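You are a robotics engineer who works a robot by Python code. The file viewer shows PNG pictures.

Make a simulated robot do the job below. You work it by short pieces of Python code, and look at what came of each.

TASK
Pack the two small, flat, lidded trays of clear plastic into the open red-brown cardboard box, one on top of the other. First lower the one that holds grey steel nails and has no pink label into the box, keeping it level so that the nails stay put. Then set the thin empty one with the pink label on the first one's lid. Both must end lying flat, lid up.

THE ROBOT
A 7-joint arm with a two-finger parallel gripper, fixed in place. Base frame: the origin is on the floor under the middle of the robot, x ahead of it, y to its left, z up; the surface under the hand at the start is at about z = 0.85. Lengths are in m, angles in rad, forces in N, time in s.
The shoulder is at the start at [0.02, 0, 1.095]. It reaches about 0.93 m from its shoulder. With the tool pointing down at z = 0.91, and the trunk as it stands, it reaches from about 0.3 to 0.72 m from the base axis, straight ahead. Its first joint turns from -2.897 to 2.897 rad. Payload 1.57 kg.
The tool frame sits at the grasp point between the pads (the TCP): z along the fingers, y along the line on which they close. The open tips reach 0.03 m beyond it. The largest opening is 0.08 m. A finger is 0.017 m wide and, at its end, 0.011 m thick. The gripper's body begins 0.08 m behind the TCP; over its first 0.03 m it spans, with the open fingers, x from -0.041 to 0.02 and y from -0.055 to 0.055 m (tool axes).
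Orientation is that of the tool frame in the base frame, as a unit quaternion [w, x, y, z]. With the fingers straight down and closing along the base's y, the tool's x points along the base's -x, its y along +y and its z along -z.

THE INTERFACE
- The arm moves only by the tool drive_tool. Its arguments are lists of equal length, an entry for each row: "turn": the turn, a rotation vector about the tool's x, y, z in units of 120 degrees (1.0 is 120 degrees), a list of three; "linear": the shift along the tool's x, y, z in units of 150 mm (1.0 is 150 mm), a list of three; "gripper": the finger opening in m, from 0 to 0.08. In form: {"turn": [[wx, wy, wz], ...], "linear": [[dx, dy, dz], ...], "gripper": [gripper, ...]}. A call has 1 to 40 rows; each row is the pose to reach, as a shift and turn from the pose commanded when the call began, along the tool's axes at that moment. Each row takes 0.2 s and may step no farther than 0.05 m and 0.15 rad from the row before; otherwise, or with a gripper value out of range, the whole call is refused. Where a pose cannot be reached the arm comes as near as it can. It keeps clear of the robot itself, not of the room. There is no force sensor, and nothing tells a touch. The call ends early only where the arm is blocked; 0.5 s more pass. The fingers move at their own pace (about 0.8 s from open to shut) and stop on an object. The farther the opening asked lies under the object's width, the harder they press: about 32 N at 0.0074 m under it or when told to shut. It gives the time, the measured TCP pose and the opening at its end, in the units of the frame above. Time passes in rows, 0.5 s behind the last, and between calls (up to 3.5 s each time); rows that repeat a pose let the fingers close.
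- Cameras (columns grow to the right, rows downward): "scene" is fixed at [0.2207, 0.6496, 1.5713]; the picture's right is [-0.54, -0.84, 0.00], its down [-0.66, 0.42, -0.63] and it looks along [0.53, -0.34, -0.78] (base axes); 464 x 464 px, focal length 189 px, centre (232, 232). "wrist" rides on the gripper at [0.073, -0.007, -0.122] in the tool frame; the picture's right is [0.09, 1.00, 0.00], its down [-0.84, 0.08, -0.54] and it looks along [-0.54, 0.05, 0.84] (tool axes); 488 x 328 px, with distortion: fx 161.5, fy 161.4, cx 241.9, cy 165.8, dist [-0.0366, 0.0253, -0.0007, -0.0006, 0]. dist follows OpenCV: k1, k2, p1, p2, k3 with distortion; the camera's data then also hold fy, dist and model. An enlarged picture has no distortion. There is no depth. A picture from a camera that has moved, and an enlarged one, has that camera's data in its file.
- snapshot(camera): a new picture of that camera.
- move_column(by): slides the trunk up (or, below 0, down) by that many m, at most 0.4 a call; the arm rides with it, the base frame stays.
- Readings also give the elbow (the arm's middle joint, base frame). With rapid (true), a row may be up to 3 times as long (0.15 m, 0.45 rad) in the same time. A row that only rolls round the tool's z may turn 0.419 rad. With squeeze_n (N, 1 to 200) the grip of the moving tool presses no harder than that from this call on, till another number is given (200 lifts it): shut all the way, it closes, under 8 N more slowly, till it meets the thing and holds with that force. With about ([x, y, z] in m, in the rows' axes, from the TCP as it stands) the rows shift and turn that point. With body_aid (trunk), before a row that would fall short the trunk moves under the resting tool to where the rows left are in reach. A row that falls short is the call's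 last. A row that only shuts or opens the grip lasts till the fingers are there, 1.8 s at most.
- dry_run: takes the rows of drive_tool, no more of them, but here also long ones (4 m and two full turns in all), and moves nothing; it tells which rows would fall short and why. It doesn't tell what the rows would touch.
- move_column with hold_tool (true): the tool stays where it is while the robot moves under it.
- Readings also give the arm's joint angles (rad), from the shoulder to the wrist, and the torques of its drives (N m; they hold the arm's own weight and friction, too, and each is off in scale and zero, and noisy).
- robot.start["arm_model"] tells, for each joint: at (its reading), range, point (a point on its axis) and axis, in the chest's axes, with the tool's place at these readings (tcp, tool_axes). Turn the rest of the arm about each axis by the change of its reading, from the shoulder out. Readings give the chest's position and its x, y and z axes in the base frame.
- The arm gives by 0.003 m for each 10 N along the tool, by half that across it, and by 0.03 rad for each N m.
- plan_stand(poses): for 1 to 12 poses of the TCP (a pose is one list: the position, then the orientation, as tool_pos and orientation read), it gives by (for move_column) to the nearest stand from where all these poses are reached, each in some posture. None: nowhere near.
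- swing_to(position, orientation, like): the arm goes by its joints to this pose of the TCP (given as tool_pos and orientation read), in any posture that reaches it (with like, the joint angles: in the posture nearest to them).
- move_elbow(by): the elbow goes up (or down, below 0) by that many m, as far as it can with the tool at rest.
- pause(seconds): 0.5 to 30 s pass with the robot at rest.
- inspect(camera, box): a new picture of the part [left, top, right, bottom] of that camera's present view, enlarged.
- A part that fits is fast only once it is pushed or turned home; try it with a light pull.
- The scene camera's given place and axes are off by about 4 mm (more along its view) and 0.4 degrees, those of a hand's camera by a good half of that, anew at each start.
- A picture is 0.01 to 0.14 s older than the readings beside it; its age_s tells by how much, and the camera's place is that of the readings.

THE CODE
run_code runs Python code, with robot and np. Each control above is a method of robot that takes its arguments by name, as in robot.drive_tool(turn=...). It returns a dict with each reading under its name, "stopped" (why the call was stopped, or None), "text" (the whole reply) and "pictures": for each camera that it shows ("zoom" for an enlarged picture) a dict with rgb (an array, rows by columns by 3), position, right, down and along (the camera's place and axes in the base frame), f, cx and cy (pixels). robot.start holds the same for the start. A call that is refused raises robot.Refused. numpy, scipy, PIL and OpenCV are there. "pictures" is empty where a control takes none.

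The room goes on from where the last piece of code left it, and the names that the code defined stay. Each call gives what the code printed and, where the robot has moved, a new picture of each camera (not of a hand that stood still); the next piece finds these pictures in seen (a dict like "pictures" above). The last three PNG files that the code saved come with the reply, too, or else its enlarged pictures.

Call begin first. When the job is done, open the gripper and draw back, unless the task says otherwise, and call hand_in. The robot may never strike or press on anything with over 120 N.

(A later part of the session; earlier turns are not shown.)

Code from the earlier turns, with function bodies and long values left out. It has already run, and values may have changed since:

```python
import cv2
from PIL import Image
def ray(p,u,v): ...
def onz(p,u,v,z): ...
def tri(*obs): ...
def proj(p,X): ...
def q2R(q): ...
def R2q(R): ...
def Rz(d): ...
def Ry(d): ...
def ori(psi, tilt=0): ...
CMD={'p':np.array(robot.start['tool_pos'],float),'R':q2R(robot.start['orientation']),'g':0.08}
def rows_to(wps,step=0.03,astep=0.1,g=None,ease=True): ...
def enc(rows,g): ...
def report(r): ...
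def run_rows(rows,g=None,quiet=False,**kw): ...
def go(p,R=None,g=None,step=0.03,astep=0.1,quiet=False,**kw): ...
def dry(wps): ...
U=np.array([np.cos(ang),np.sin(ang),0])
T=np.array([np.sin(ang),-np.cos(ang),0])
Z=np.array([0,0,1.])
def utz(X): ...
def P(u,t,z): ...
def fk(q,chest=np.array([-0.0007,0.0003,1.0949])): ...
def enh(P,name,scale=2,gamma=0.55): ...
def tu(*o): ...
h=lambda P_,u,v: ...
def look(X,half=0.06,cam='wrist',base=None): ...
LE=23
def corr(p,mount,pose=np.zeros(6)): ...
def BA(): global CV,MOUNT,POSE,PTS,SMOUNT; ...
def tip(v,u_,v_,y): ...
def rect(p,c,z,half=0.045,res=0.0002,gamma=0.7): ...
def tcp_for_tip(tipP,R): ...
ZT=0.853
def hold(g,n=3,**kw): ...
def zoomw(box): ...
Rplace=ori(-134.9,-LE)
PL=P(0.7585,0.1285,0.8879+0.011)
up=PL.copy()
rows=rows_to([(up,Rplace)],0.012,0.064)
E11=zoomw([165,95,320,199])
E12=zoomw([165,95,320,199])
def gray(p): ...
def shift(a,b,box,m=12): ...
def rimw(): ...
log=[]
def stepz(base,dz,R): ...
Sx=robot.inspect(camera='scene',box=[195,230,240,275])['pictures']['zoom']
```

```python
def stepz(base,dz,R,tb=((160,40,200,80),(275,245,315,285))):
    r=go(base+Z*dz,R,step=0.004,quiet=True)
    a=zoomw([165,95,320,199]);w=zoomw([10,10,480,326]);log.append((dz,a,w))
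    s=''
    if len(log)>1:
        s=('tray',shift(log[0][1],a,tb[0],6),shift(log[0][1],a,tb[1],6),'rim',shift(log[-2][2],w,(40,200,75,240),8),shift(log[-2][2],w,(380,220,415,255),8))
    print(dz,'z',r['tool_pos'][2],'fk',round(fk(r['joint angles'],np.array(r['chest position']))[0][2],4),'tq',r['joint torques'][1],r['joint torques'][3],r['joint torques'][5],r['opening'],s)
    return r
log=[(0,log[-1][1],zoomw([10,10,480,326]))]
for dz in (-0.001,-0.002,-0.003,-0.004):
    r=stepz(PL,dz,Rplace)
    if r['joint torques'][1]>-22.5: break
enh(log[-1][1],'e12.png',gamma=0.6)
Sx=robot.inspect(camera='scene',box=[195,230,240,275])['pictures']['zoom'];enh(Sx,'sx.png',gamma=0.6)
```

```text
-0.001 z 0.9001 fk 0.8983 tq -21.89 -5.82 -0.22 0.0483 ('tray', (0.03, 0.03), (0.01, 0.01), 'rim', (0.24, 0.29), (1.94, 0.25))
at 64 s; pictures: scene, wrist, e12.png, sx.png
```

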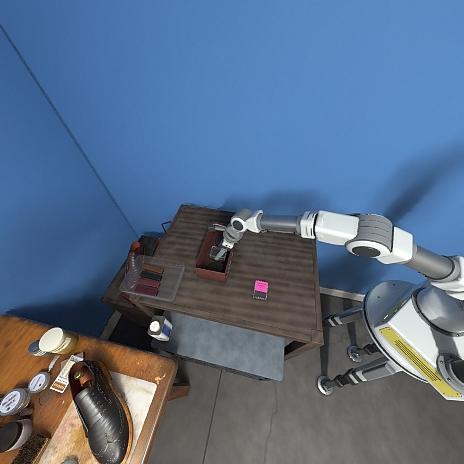

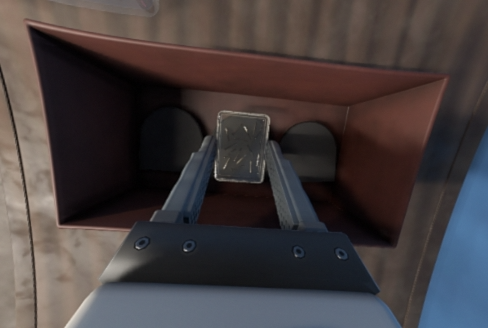

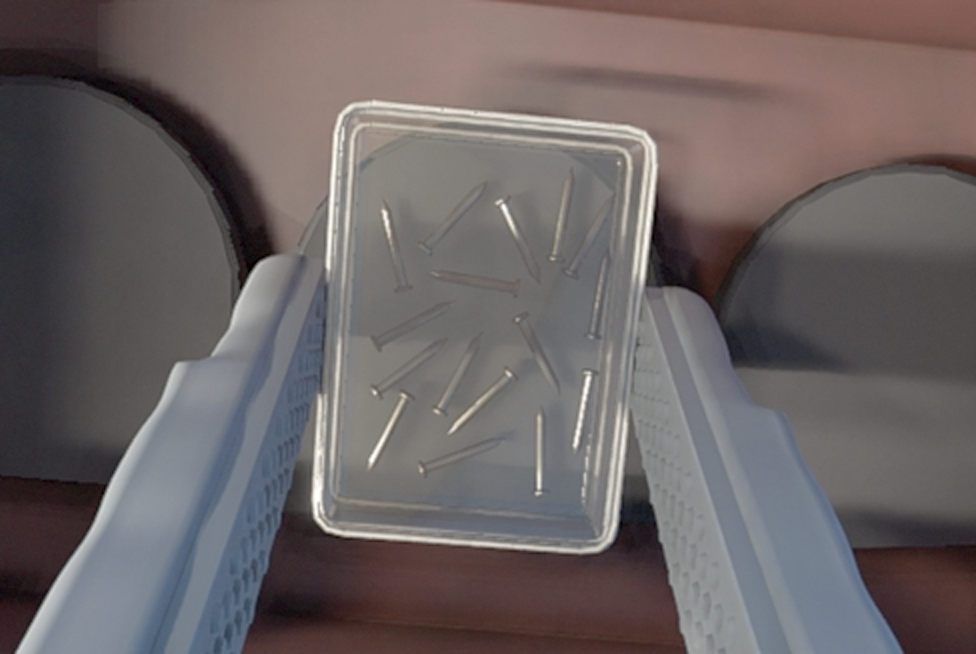

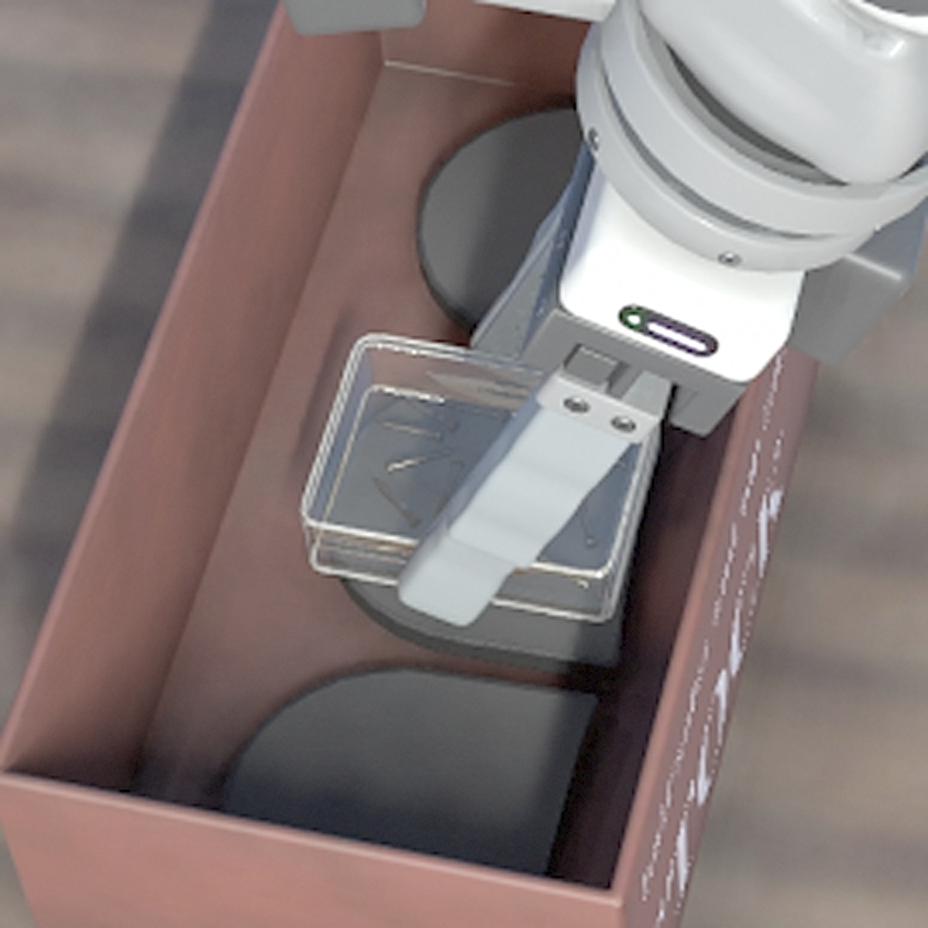

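```python
r=stepz(PL,-0.0018,Rplace)
r=robot.pause(seconds=0.5);print(r['joint torques'])
```

```text
-0.0018 z 0.9 fk 0.8991 tq -20.82 -4.89 -0.45 0.0483 ('tray', (0.01, 0.02), (0.0, -0.0), 'rim', (-0.06, 0.01), (0.18, 0.21))
[-0.92, -21.09, -1.01, -4.79, 0.08, -0.17, -0.07]
at 65 s; pictures: scene, wrist, 139_zoom.png, 140_zoom.png
```

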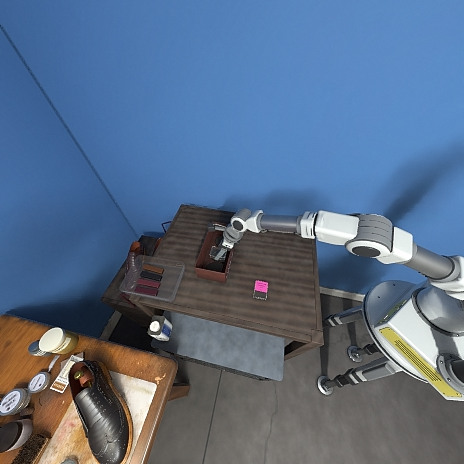

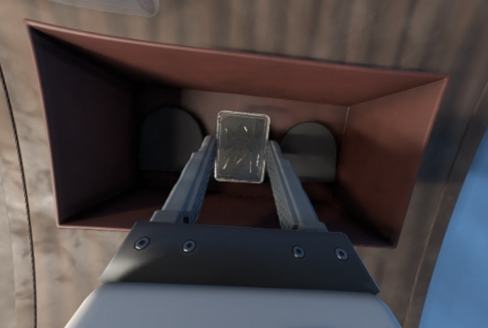

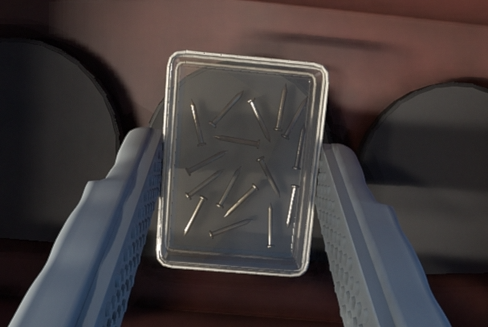

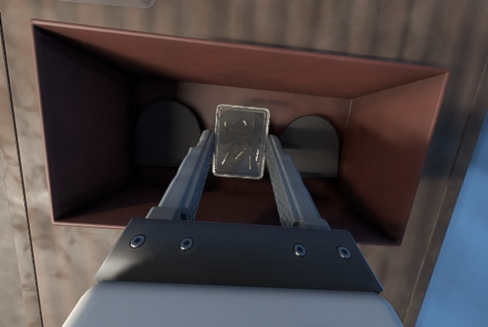

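```python
go(PL-Z*0.0009,Rplace,step=0.004)
hold(0.053,3)
hold(0.068,3)
N0=zoomw([165,95,320,199]);enh(N0,'n0.png',gamma=0.6)
go(PL+Z*0.03,Rplace,step=0.01)
N1=zoomw([165,95,320,199]);enh(N1,'n1.png',gamma=0.6)
go(up,Rplace,step=0.03)
Sx=robot.inspect(camera='scene',box=[195,230,240,275])['pictures']['zoom'];enh(Sx,'sx.png',gamma=0.6)
```

```text
pos [0.6226 0.4518 0.9   ] err mm [ 0.0956 -0.2208  2.    ] rot err deg [0.0739 0.1427 0.3149] open 0.0483 stopped None
  q [-0.735, 1.157, -0.278, 0.845, 0.429, 0.791, 2.773] tq [-1.26, -21.32, -1.0, -4.91, 0.09, -0.16, -0.07] elbow [0.282, 0.2246, 1.209] chest [-0.0004, -0.0005, 1.094] t 65.1
pos [0.6223 0.4514 0.8986] err mm [-0.2044 -0.6208  0.6   ] rot err deg [ 0.0371  0.1768 -0.2072] open 0.0534 stopped None
  q [-0.738, 1.155, -0.281, 0.85, 0.431, 0.784, 2.78] tq [-0.67, -24.02, -1.46, -6.41, 0.15, -0.67, -0.06] elbow [0.2817, 0.2241, 1.2094] chest [-0.0002, -0.0003, 1.094] t 66.5
pos [0.6215 0.4522 0.9004] err mm [-1.0044  0.1792  2.4   ] rot err deg [ 0.0371  0.1768 -0.2072] open 0.0685 stopped None
  q [-0.738, 1.154, -0.281, 0.85, 0.431, 0.785, 2.782] tq [-0.82, -23.99, -1.54, -6.37, 0.18, -0.63, -0.05] elbow [0.2824, 0.2203, 1.2114] chest [-0.0002, -0.0003, 1.094] t 67.5
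pos [0.6227 0.4524 0.9291] err mm [0.1956 0.3792 0.2   ] rot err deg [-0.0025  0.0388 -0.3409] open 0.0685 stopped None
  q [-0.74, 1.119, -0.293, 0.831, 0.422, 0.84, 2.794] tq [-0.61, -23.29, -1.76, -6.67, 0.08, -0.53, 0.01] elbow [0.2763, 0.2178, 1.2214] chest [-0.0002, -0.0003, 1.094] t 69.0
pos [0.6216 0.4527 1.0045] err mm [-0.9044  0.6792  1.5849] rot err deg [-0.0236  0.0301 -0.2371] open 0.0685 stopped None
  q [-0.74, 1.049, -0.318, 0.749, 0.401, 0.991, 2.834] tq [-0.75, -23.12, -1.37, -6.8, 0.17, -0.67, -0.08] elbow [0.2694, 0.2128, 1.2471] chest [-0.0002, -0.0003, 1.094] t 70.2
at 70 s; pictures: scene, wrist, n0.png, n1.png, sx.png
```

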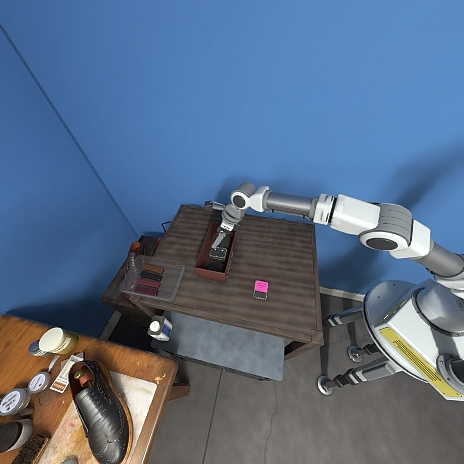

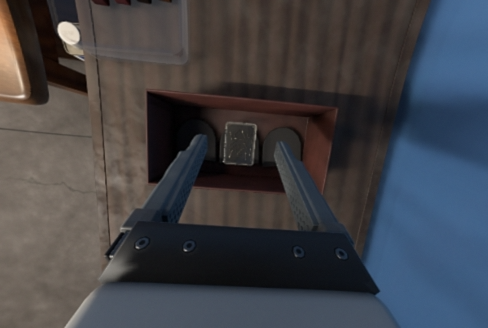

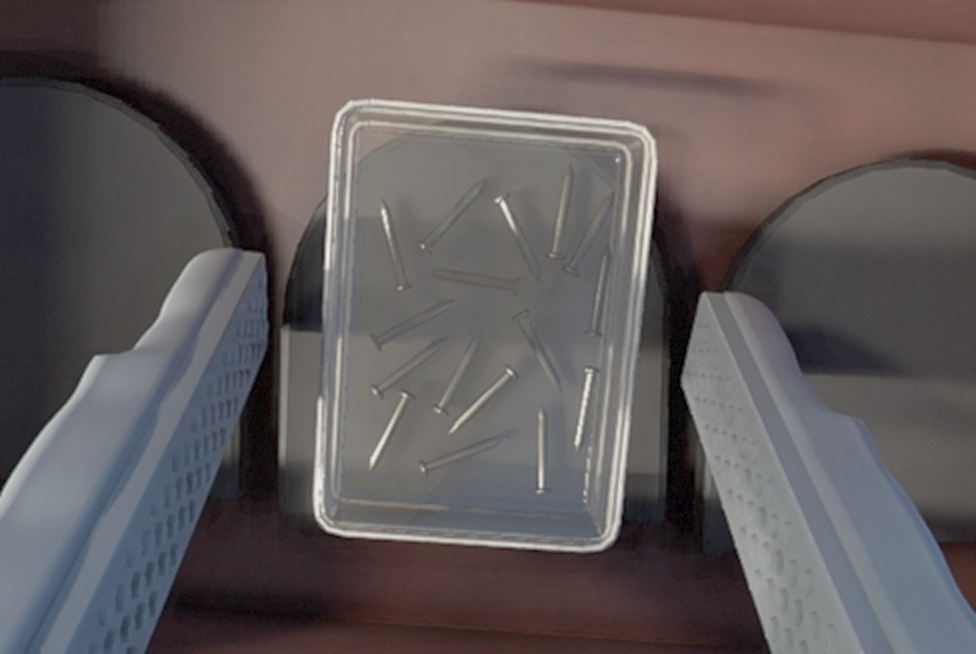

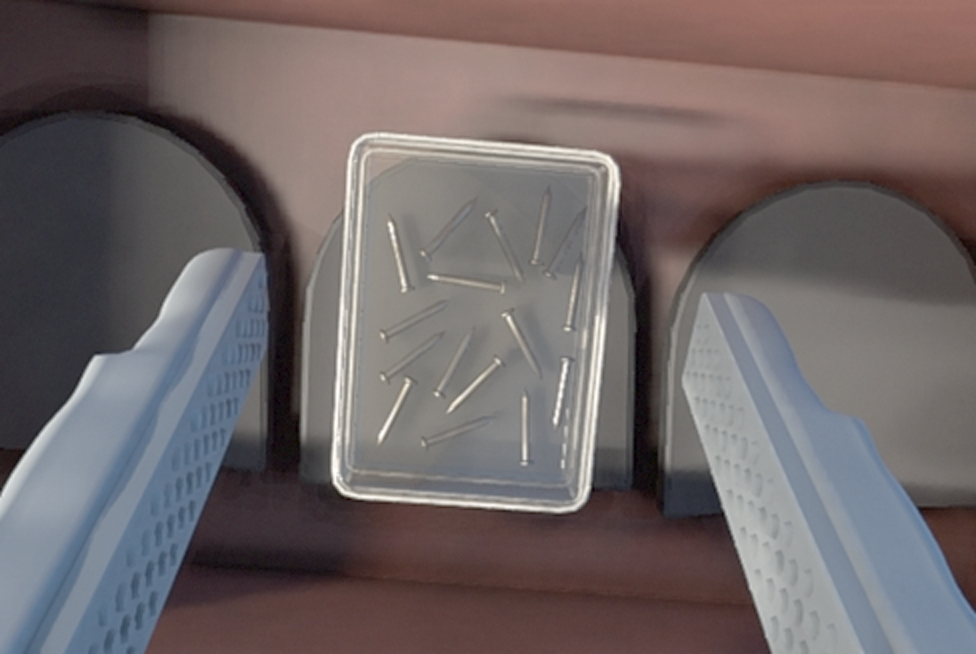

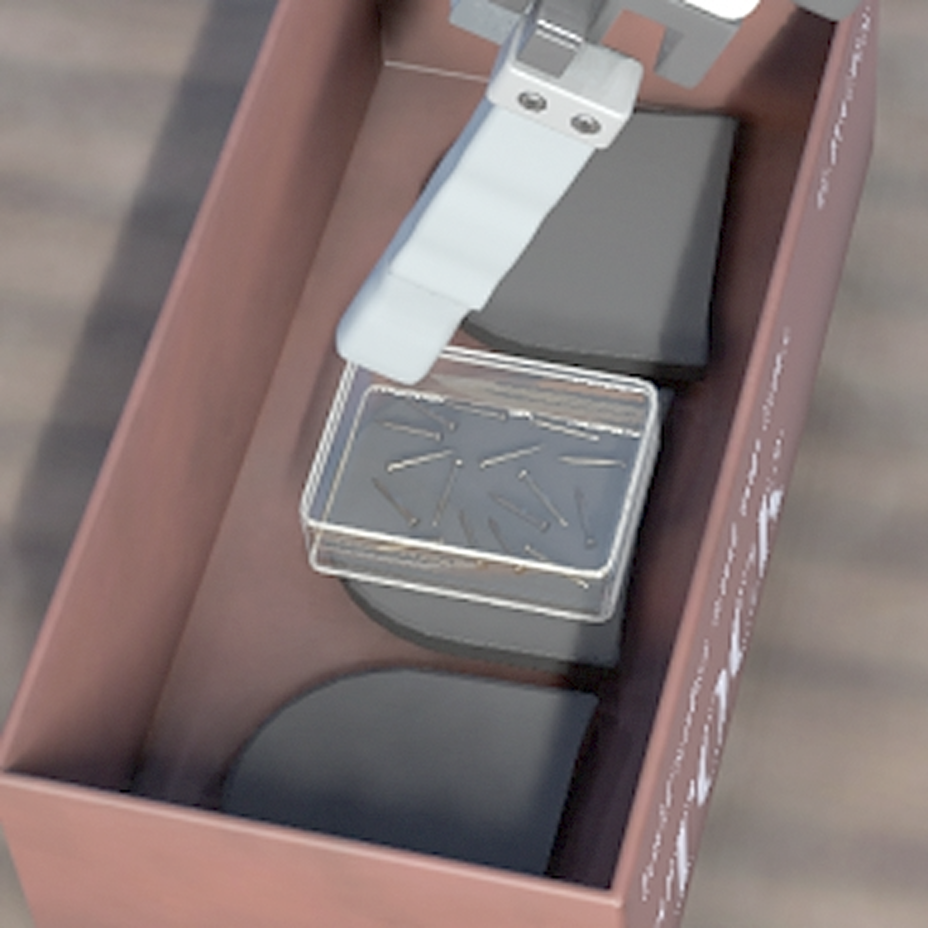

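```python
Rp2=ori(-44.7,-LE)
G2=tcp_for_tip(P(0.5678,0.0035,ZT+0.0058),Rp2);print(utz(G2))
hi=G2.copy();hi[2]=up[2]
rows=rows_to([(hi,Rp2)],0.04,0.13);print(robot.dry_run(**enc(rows,CMD['g']))['text'])
run_rows(rows)
go(G2+Z*0.025,Rp2,step=0.025)
K1=zoomw([165,95,320,199]);enh(K1,'k1.png',gamma=0.7)
Image.fromarray(np.hstack([rect(p,(0.568,0.005),0.8655) for p in (corr(K1,MOUNT),CV['D3p'],CV['D2p'])])).save('r1.png')
```

```text
[0.5677 0.0152 0.8864]
every row is in reach
pos [0.4079 0.395  1.0035] err mm [-0.2014  0.0164  0.5849] rot err deg [ 0.068  -0.043  -0.3308] open 0.0685 stopped None
  q [-0.51, 0.675, 0.195, 1.442, 0.309, 1.105, 1.3] tq [-1.1, -18.56, 1.65, -6.1, 0.51, 0.13, 0.01] elbow [0.234, 0.1305, 1.3543] chest [-0.0002, -0.0003, 1.094] t 74.5
pos [0.4074 0.395  0.9112] err mm [-0.7014  0.0164 -0.2151] rot err deg [ 0.0068  0.1035 -0.3009] open 0.0685 stopped None
  q [-0.508, 0.813, 0.195, 1.494, 0.319, 0.927, 1.229] tq [-1.1, -19.84, 1.87, -5.21, 0.36, 0.16, -0.05] elbow [0.2656, 0.1459, 1.319] chest [-0.0002, -0.0003, 1.094] t 76.0
at 76 s; pictures: scene, wrist, k1.png, r1.png
```

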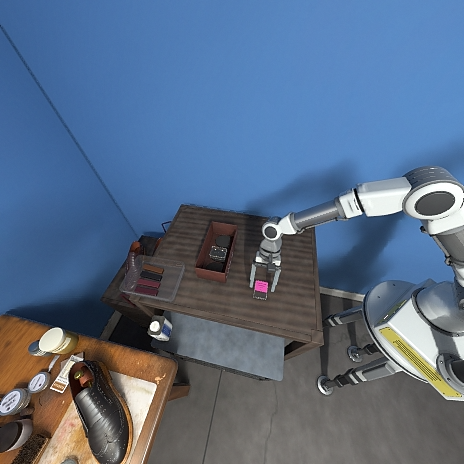

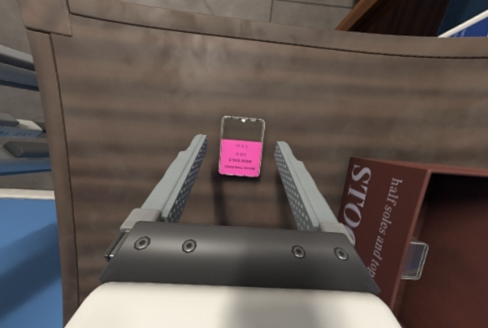

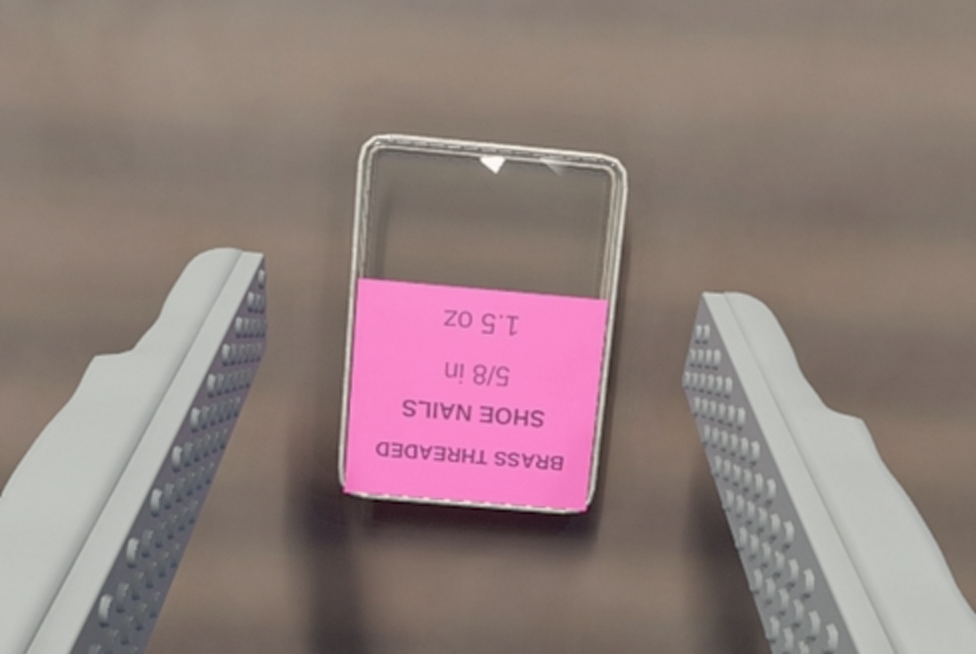

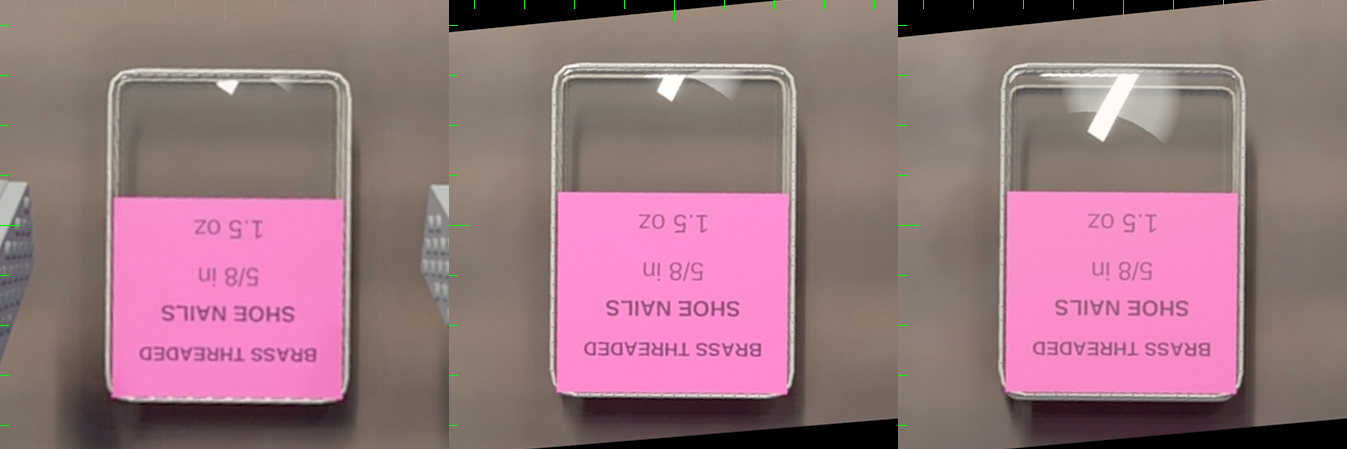

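```python
G2=G2+0.001*U+0.001*T
go(G2+Z*0.004,Rp2,step=0.01)
go(G2+Z*0.002,Rp2,step=0.004)
go(G2,Rp2,step=0.004)
hold(0.055,3)
K2=zoomw([165,95,320,199]);enh(K2,'k2.png',gamma=0.7)
Sx=robot.inspect(camera='scene',box=[240,265,285,310])['pictures']['zoom'];enh(Sx,'sx.png',gamma=0.7)
```

```text
pos [0.4082 0.3953 0.8903] err mm [-1.3156  0.3016 -0.1151] rot err deg [-0.0446 -0.0215 -0.2667] open 0.0685 stopped None
  q [-0.508, 0.852, 0.195, 1.489, 0.321, 0.895, 1.213] tq [-1.14, -19.72, 1.97, -5.12, 0.38, 0.26, -0.03] elbow [0.2713, 0.1462, 1.3056] chest [-0.0002, -0.0003, 1.094] t 77.2
pos [0.4085 0.3959 0.8887] err mm [-1.0156  0.9016  0.2849] rot err deg [-0.0446 -0.0215 -0.2667] open 0.0685 stopped None
  q [-0.508, 0.855, 0.195, 1.491, 0.321, 0.892, 1.213] tq [-0.84, -19.75, 2.06, -4.81, 0.45, 0.08, -0.11] elbow [0.2746, 0.1489, 1.3063] chest [-0.0002, -0.0003, 1.094] t 77.7
pos [0.4084 0.3953 0.8876] err mm [-1.1156  0.3016  1.1849] rot err deg [-0.0446 -0.0215 -0.2667] open 0.0685 stopped None
  q [-0.508, 0.859, 0.195, 1.491, 0.321, 0.89, 1.211] tq [-0.82, -19.73, 2.1, -4.86, 0.42, 0.07, -0.1] elbow [0.274, 0.1497, 1.3039] chest [-0.0002, -0.0003, 1.094] t 78.3
pos [0.4084 0.3953 0.8876] err mm [-1.1156  0.3016  1.1849] rot err deg [-0.0446 -0.0215 -0.2667] open 0.0553 stopped None
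  q [-0.508, 0.859, 0.195, 1.491, 0.321, 0.89, 1.211] tq [-0.57, -19.93, 2.03, -4.9, 0.4, 0.16, -0.08] elbow [0.274, 0.1497, 1.3039] chest [-0.0002, -0.0003, 1.094] t 79.3
at 79 s; pictures: scene, wrist, k2.png, sx.png
```

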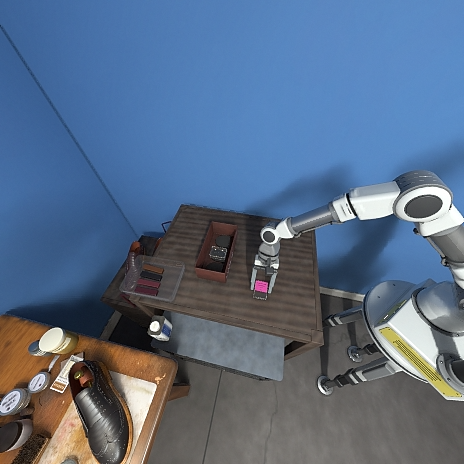

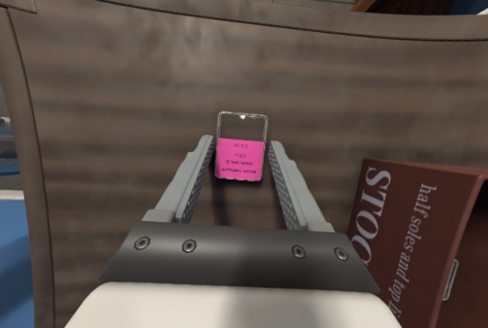

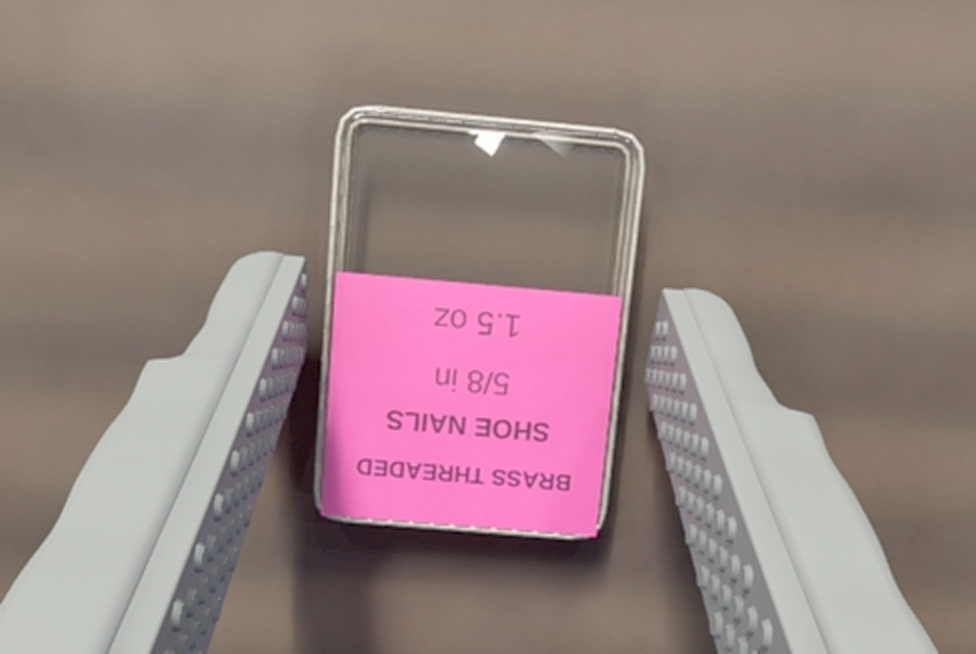

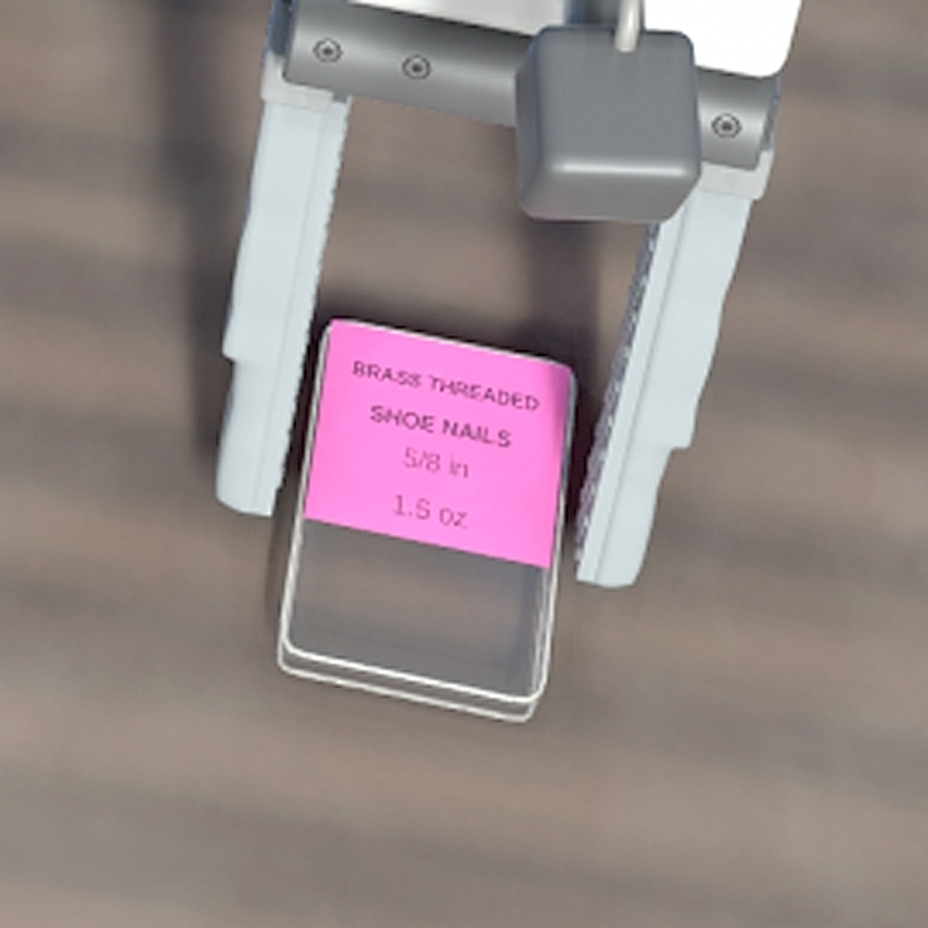

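```python
G2=G2-0.0005*U-0.0015*Z
r=go(G2,Rp2,step=0.004)
if r['joint torques'][1]>-18.7:
    G2=G2+0.0015*Z;go(G2,Rp2,step=0.004)
hold(0.045,4)
r=robot.pause(seconds=1.5);print(r['opening'],r['tool_pos'])
K3=zoomw([165,95,320,199]);enh(K3,'k3.png',gamma=0.7)
go(G2+0.004*Z,Rp2,step=0.002)
K4=zoomw([165,95,320,199]);enh(K4,'k4.png',gamma=0.7)
print(shift(K3,K4,(180,150,300,250)),shift(K3,K4,(160,45,200,85)))
```

```text
pos [0.4086 0.3917 0.8858] err mm [-0.5657 -2.9412  0.8849] rot err deg [-0.0446 -0.0215 -0.2667] open 0.0553 stopped None
  q [-0.504, 0.86, 0.195, 1.492, 0.321, 0.885, 1.208] tq [-0.73, -19.67, 2.2, -4.8, 0.45, 0.07, -0.12] elbow [0.273, 0.1504, 1.306] chest [-0.0002, -0.0003, 1.094] t 79.8
pos [0.4086 0.3917 0.8859] err mm [-0.5657 -2.9412  0.9849] rot err deg [-0.0937 -0.0259  0.1085] open 0.0485 stopped None
  q [-0.504, 0.862, 0.195, 1.491, 0.319, 0.888, 1.204] tq [-0.93, -19.99, 2.14, -5.1, 0.43, 0.18, -0.08] elbow [0.273, 0.1504, 1.306] chest [-0.0002, -0.0003, 1.094] t 81.0
0.0485 [0.4086, 0.3917, 0.8859]
pos [0.4098 0.3936 0.8906] err mm [ 0.6343 -1.0412  1.6849] rot err deg [ 0.0101 -0.0686  0.0874] open 0.0485 stopped None
  q [-0.506, 0.853, 0.195, 1.492, 0.319, 0.894, 1.208] tq [-0.97, -20.04, 2.12, -4.84, 0.39, 0.26, -0.05] elbow [0.2727, 0.1486, 1.3057] chest [-0.0002, -0.0003, 1.094] t 83.7
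(0.0, -0.0) (0.02, -0.02)
at 84 s; pictures: scene, wrist, k3.png, k4.png
```

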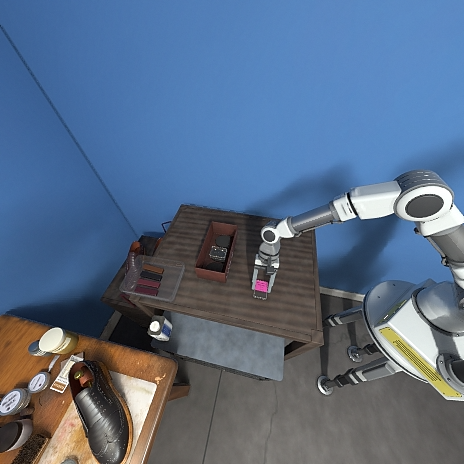

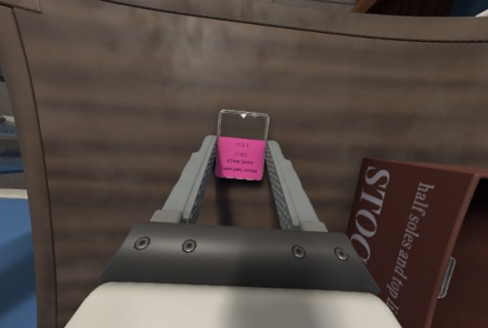

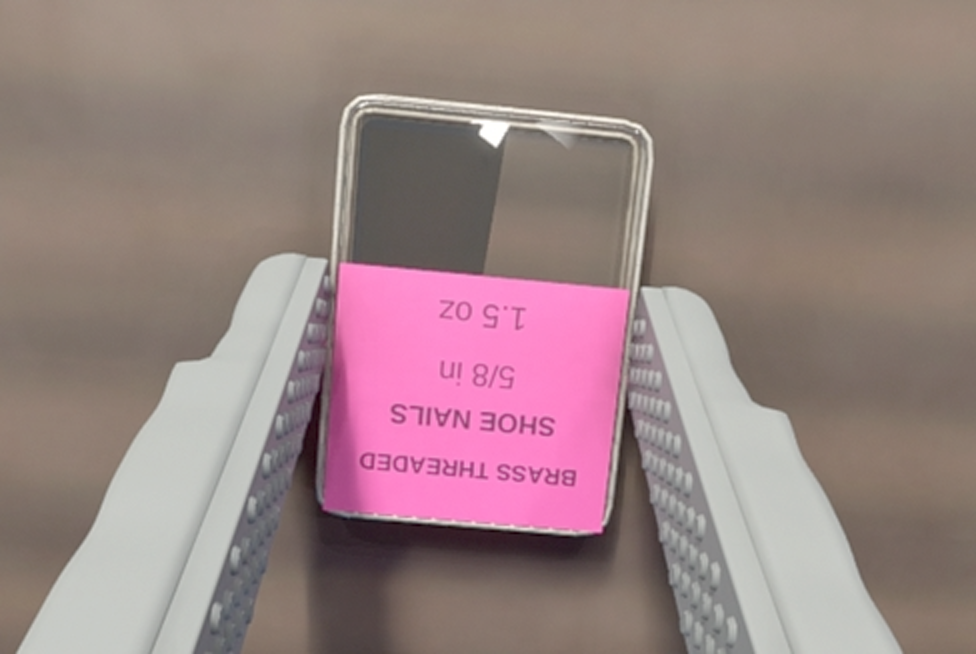

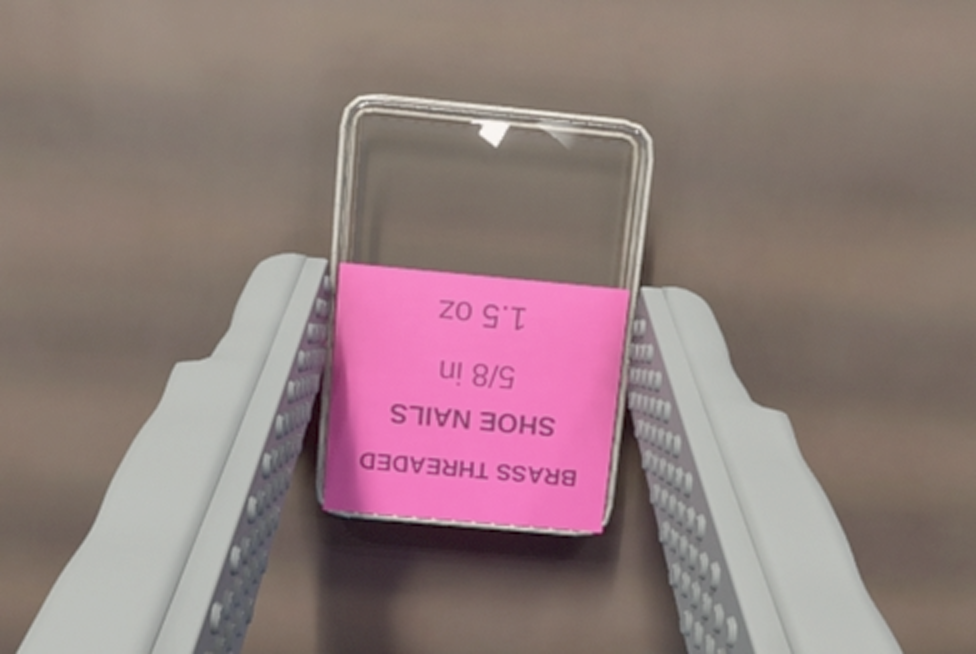

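```python
CAMp=np.array([0.073,-0.007,-0.122])
def in_tool(p,uvs,dz,R):
    # corners relative to the TCP, in base axes, with the hand in orientation R
    out=[]
    Rt=p['tR']
    for uv in uvs:
        o,d=ray(*h(p,*uv));d=R@(Rt.T@d);o=R@CAMp
        out.append(utz(o+d*(dz-o[2])/d[2]))
    out=np.array(out);print(out,'centre',out.mean(0),'yaw',np.degrees(np.arctan2(*(out[0]+out[1]-out[2]-out[3])[[1,0]])));return out.mean(0)
cn=in_tool(N0,[(337,97),(657,123),(616,552),(313,533)],-0.0163,Rplace)
cp=in_tool(K4,[(343,93),(654,121),(609,536),(315,511)],-0.0208,Rplace)
PL2=PL+(cn-cp)[0]*U+(cn-cp)[1]*T
PL2[2]=G2[2]+0.011-0.0005+0.0196
print(utz(PL2))
hi=G2.copy();hi[2]=up[2]
go(hi,Rp2,step=0.015)
up2=PL2.copy();up2[2]=up[2]
rows=rows_to([(up2,Rplace)],0.02,0.08);print(len(rows),robot.dry_run(**enc(rows,CMD['g']))['text'])
K5=zoomw([165,95,320,199]);print(shift(K3,K5,(180,150,300,250)))
```

```text
[[ 0.0436 -0.0246 -0.0163]
 [ 0.0438  0.0236 -0.0163]
 [-0.0234  0.024  -0.0163]
 [-0.0234 -0.025  -0.0163]] centre [ 0.0101 -0.0005 -0.0163] yaw 0.04370455419202339
[[ 0.0449 -0.0249 -0.0208]
 [ 0.0446  0.0233 -0.0208]
 [-0.0221  0.0227 -0.0208]
 [-0.0211 -0.0261 -0.0208]] centre [ 0.0116 -0.0013 -0.0208] yaw 0.7641045989565782
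[0.7571 0.1293 0.915 ]
pos [0.4101 0.3963 1.0035] err mm [0.9343 1.6588 0.5849] rot err deg [-0.0937 -0.0259  0.1085] open 0.0485 stopped None
  q [-0.515, 0.682, 0.187, 1.428, 0.312, 1.114, 1.295] tq [-0.96, -19.43, 1.75, -5.86, 0.56, 0.24, -0.05] elbow [0.2372, 0.1272, 1.3523] chest [-0.0002, -0.0003, 1.094] t 86.5
31 every row is in reach
(0.0, -0.0)
at 87 s; pictures: scene, wrist, 173_zoom.png
```

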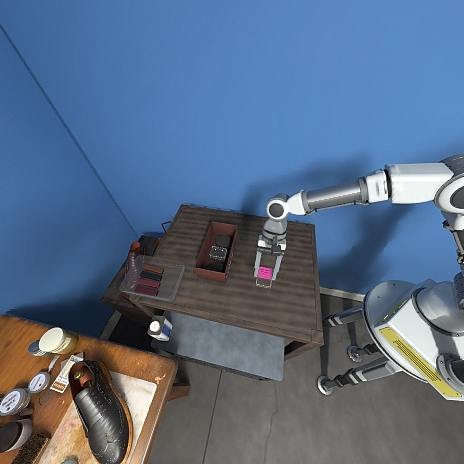

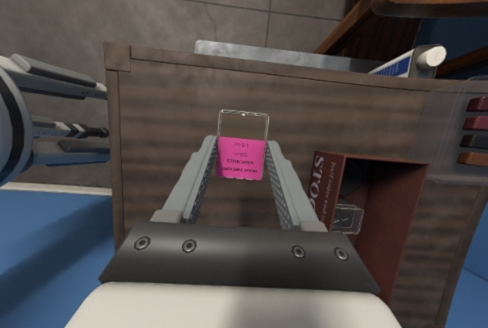

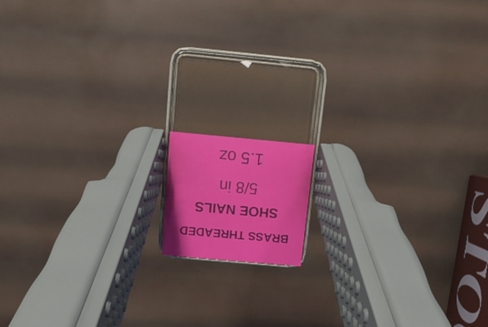

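```python
Rpl2=ori(-134.5,-LE)
run_rows(rows_to([(up2,Rpl2)],0.02,0.08))
go(PL2+Z*0.010,Rpl2,step=0.012)
K6=zoomw([165,95,320,199]);print(shift(K3,K6,(180,150,300,250)));enh(K6,'k6.png',gamma=0.7)
Sx=robot.inspect(camera='scene',box=[195,228,240,273])['pictures']['zoom'];enh(Sx,'sx.png',gamma=0.6)
```

```text
pos [0.6222 0.4507 1.0026] err mm [ 0.1587  0.254  -0.3151] rot err deg [ 0.2305 -0.0595  0.1688] open 0.0485 stopped None
  q [-0.742, 1.04, -0.326, 0.773, 0.422, 0.976, 2.803] tq [-0.72, -23.59, -1.08, -7.0, 0.3, -0.57, -0.11] elbow [0.2697, 0.2131, 1.2515] chest [-0.0001, -0.0003, 1.094] t 93.0
pos [0.6223 0.4515 0.9247] err mm [ 0.2587  1.054  -0.3151] rot err deg [ 0.2305 -0.0595  0.1688] open 0.0485 stopped None
  q [-0.74, 1.117, -0.298, 0.852, 0.447, 0.822, 2.761] tq [-0.94, -24.06, -1.36, -6.44, 0.21, -0.76, -0.07] elbow [0.2807, 0.2226, 1.221] chest [-0.0002, -0.0003, 1.094] t 95.5
(-0.01, 0.08)
at 96 s; pictures: scene, wrist, k6.png, sx.png
```

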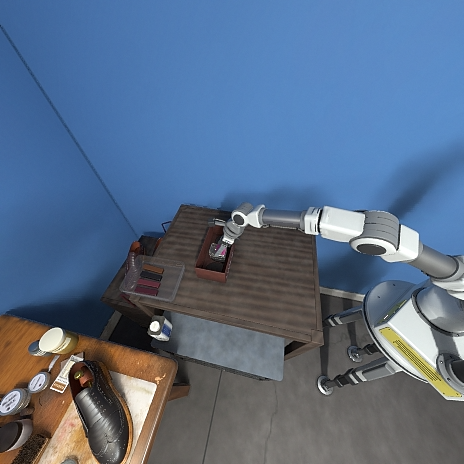

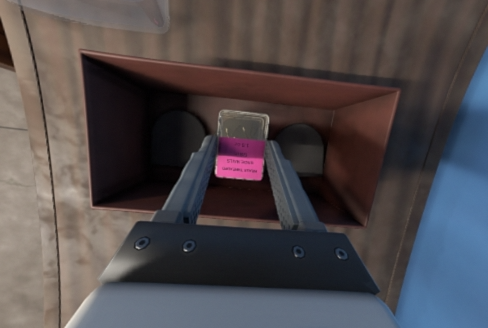

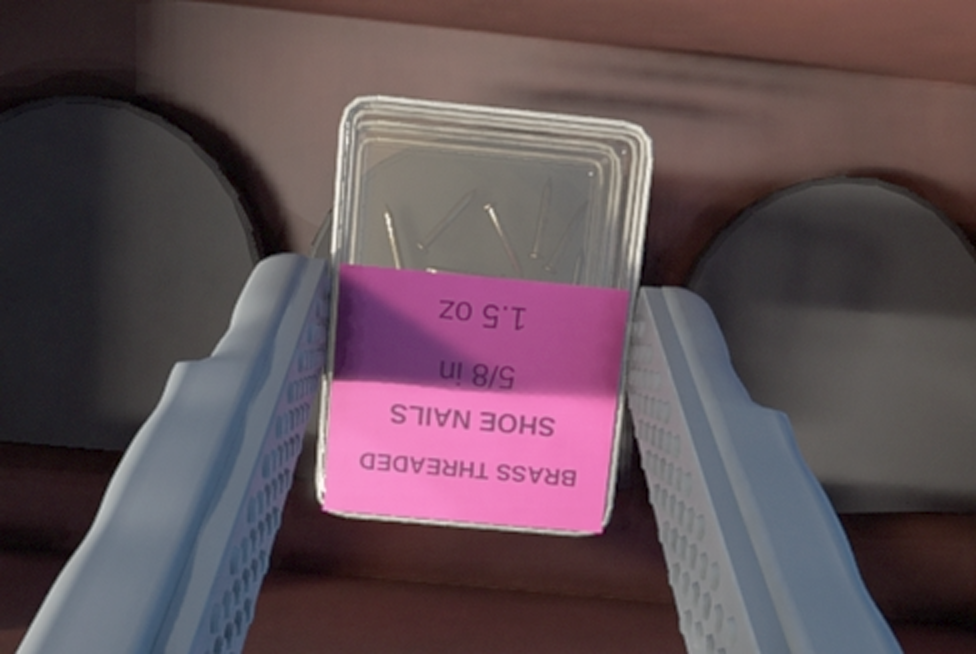

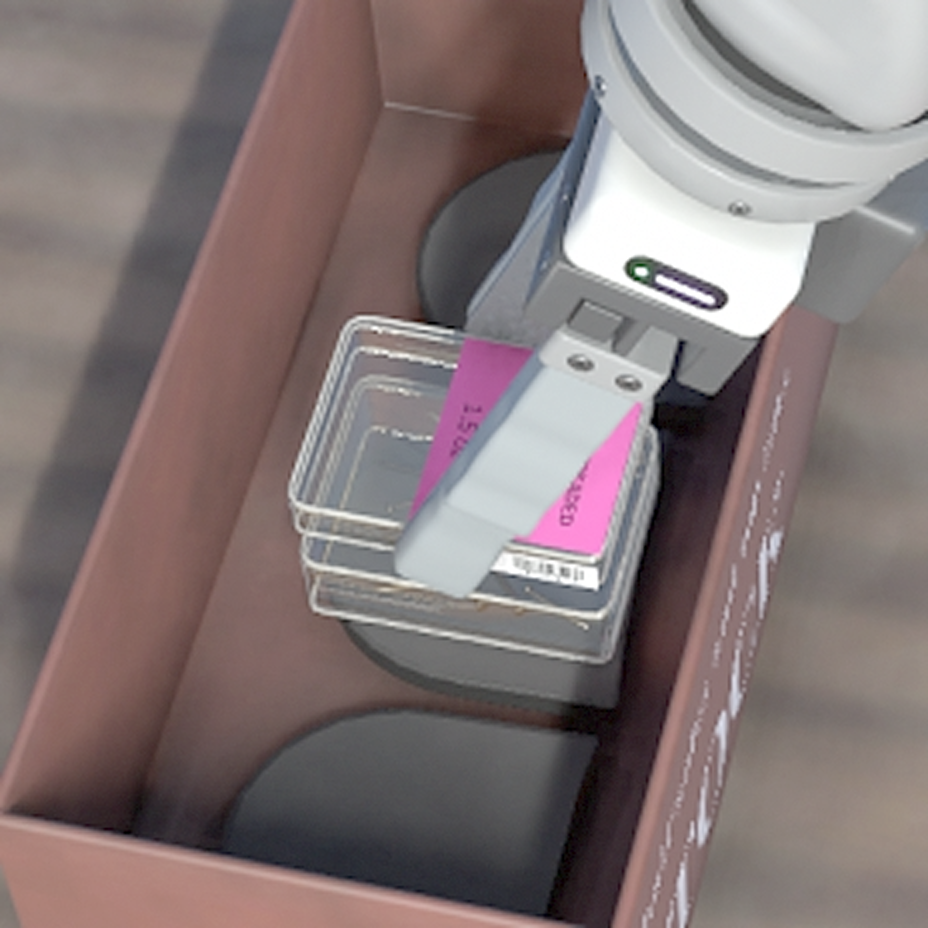

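```python
a=in_tool(N0,[(503,199),(557,257),(427,247),(384,200)],-0.0326,Rplace)
b=in_tool(K6,[(490,208),(539,254),(423,248),(386,206)],-0.0585,Rpl2)
off=(cn+(b-a))-cp
print('nail tray centre minus pink centre (u,t) mm',off[:2]*1000)
```

```text
[[ 0.032   0.0021 -0.0326]
 [ 0.0231  0.012  -0.0326]
 [ 0.0231 -0.0101 -0.0326]
 [ 0.0303 -0.0178 -0.0326]] centre [ 0.0271 -0.0034 -0.0326] yaw 87.6462133162092
[[ 0.0319  0.0003 -0.0585]
 [ 0.024   0.0106 -0.0585]
 [ 0.0233 -0.0121 -0.0585]
 [ 0.0307 -0.0197 -0.0585]] centre [ 0.0275 -0.0052 -0.0585] yaw 87.37946507771102
nail tray centre minus pink centre (u,t) mm [-1.0888 -1.0128]
at 96 s; pictures: none, as the robot has not moved
```

```python
PL2=PL2+off[0]*U+off[1]*T
log=[]
for dz in (0.005,0.003,0.002,0.001,0.0,-0.001,-0.002,-0.003):
    r=stepz(PL2,dz,Rpl2,tb=((160,40,200,80),(180,150,300,250)))
    if r['joint torques'][1]>-22.5: break
enh(log[-1][1],'k7.png',gamma=0.7)
Sx=robot.inspect(camera='scene',box=[195,228,240,273])['pictures']['zoom'];enh(Sx,'sx.png',gamma=0.6)
```

```text
0.005 z 0.9199 fk 0.9202 tq -24.14 -6.36 -0.72 0.0485 
0.003 z 0.9189 fk 0.9189 tq -23.92 -6.29 -0.71 0.0485 ('tray', (-0.03, -0.04), (-0.0, 0.01), 'rim', (-1.01, 0.89), (0.77, 0.56))
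0.002 z 0.9177 fk 0.9171 tq -24.0 -6.11 -0.78 0.0485 ('tray', (-0.05, -0.08), (-0.0, 0.01), 'rim', (-0.93, 0.61), (0.97, 0.18))
0.001 z 0.9172 fk 0.9163 tq -23.79 -5.7 -0.53 0.0485 ('tray', (-0.04, -0.07), (-0.0, 0.02), 'rim', (-0.85, -0.63), (0.12, 2.11))
0.0 z 0.9172 fk 0.9171 tq -22.26 -5.7 -0.63 0.0485 ('tray', (-0.04, -0.07), (-0.0, 0.02), 'rim', (-0.08, 0.45), (0.1, 0.33))
at 98 s; pictures: scene, wrist, k7.png, sx.png
```

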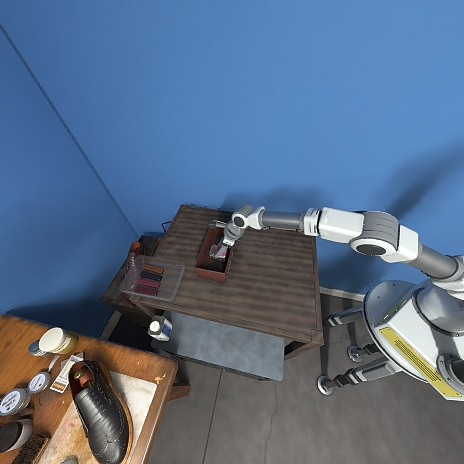

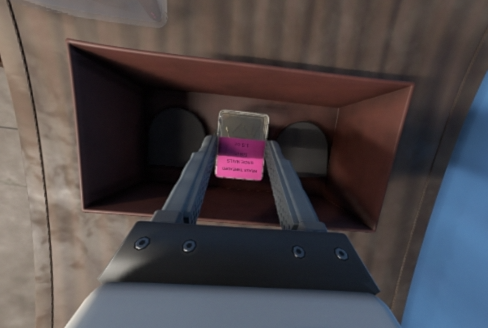

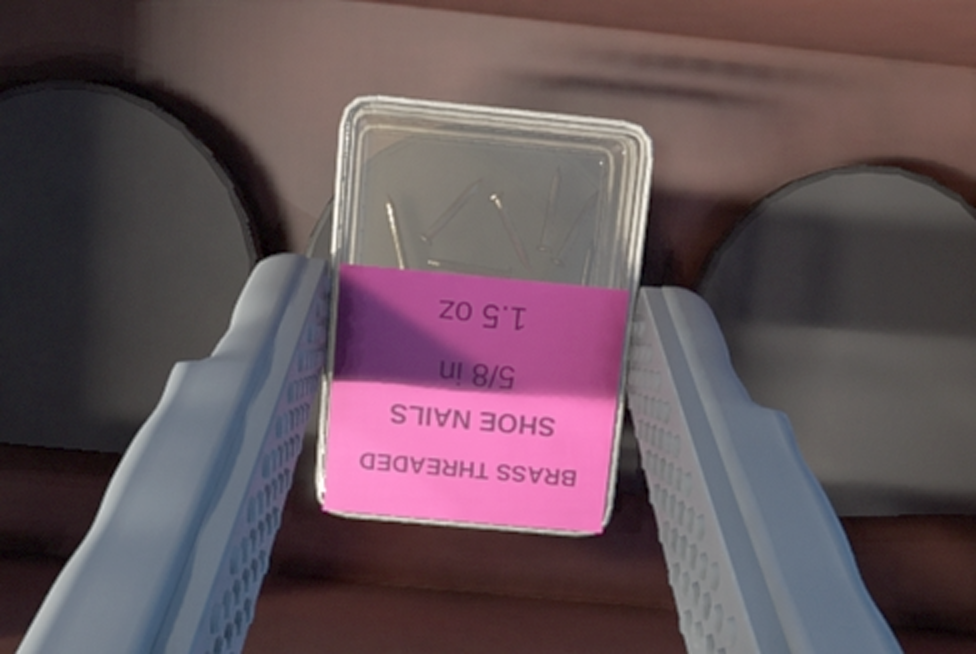

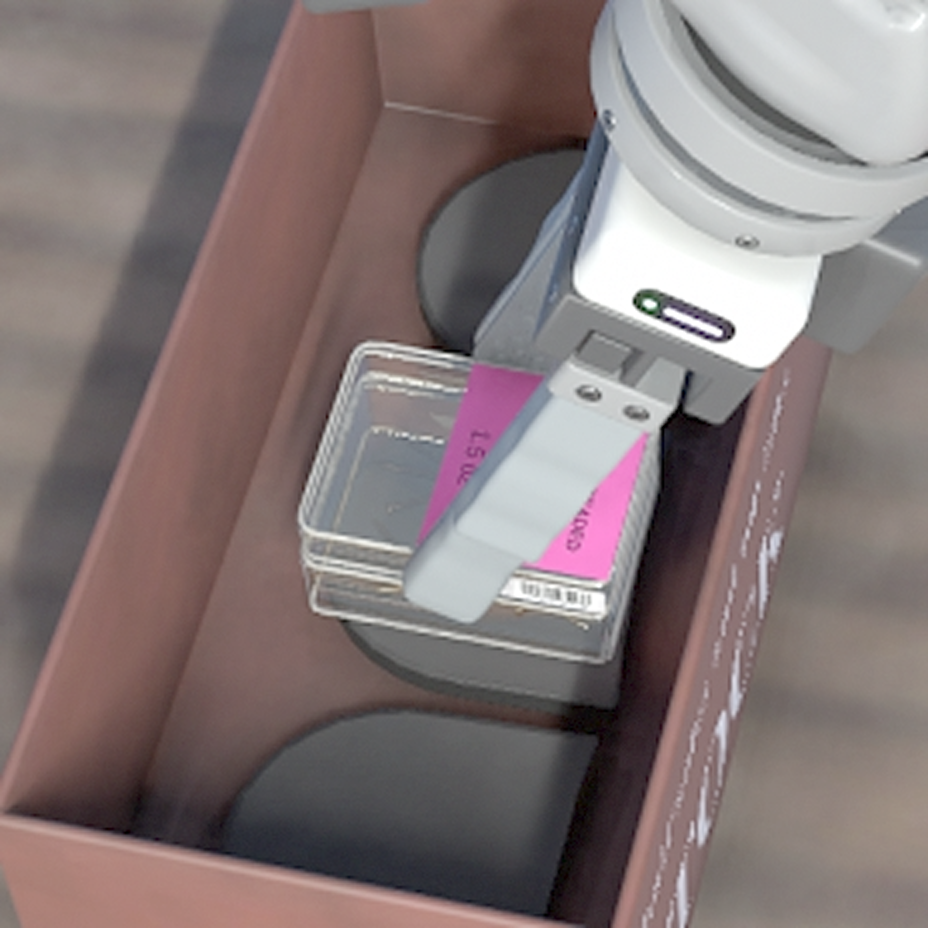

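```python
hold(0.054,3)
hold(0.07,3)
M0=zoomw([165,95,320,199]);enh(M0,'m0.png',gamma=0.6)
go(PL2+Z*0.03,Rpl2,step=0.01)
M1=zoomw([165,95,320,199]);enh(M1,'m1.png',gamma=0.6)
go(P(0.745,0.128,1.03),Rpl2,step=0.03)
Sx=robot.inspect(camera='scene',box=[195,228,240,273])['pictures']['zoom'];enh(Sx,'sx.png',gamma=0.6)
```

```text
pos [0.6209 0.45   0.9163] err mm [ 0.3442 -0.3767  1.2849] rot err deg [-0.2627  0.2455  0.0975] open 0.0543 stopped None
  q [-0.744, 1.129, -0.3, 0.853, 0.445, 0.817, 2.763] tq [-0.87, -24.32, -1.35, -6.04, 0.23, -0.66, -0.08] elbow [0.2785, 0.2213, 1.2186] chest [-0.0002, -0.0003, 1.094] t 99.0
pos [0.6209 0.4501 0.9163] err mm [ 0.3442 -0.2767  1.2849] rot err deg [-0.2627  0.2455  0.0975] open 0.0704 stopped None
  q [-0.744, 1.129, -0.3, 0.853, 0.445, 0.817, 2.763] tq [-0.82, -24.02, -1.42, -6.31, 0.17, -0.62, -0.07] elbow [0.2785, 0.2213, 1.2186] chest [-0.0002, -0.0003, 1.094] t 100.0
pos [0.62   0.4488 0.9458] err mm [-0.5558 -1.5767  0.7849] rot err deg [-0.2627  0.2455  0.0975] open 0.0704 stopped None
  q [-0.744, 1.091, -0.311, 0.841, 0.436, 0.866, 2.773] tq [-1.46, -23.66, -1.36, -6.62, 0.2, -0.65, -0.01] elbow [0.2713, 0.2192, 1.2324] chest [-0.0002, -0.0003, 1.094] t 101.5
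pos [0.6125 0.444  1.0301] err mm [-0.2017  1.2748  0.1   ] rot err deg [-0.2627  0.2455  0.0975] open 0.0704 stopped None
  q [-0.754, 0.974, -0.337, 0.819, 0.412, 1.004, 2.803] tq [-0.54, -22.7, -1.29, -6.8, 0.22, -0.53, -0.09] elbow [0.2573, 0.2067, 1.2712] chest [-0.0002, -0.0003, 1.094] t 103.0
at 103 s; pictures: scene, wrist, m0.png, m1.png, sx.png
```

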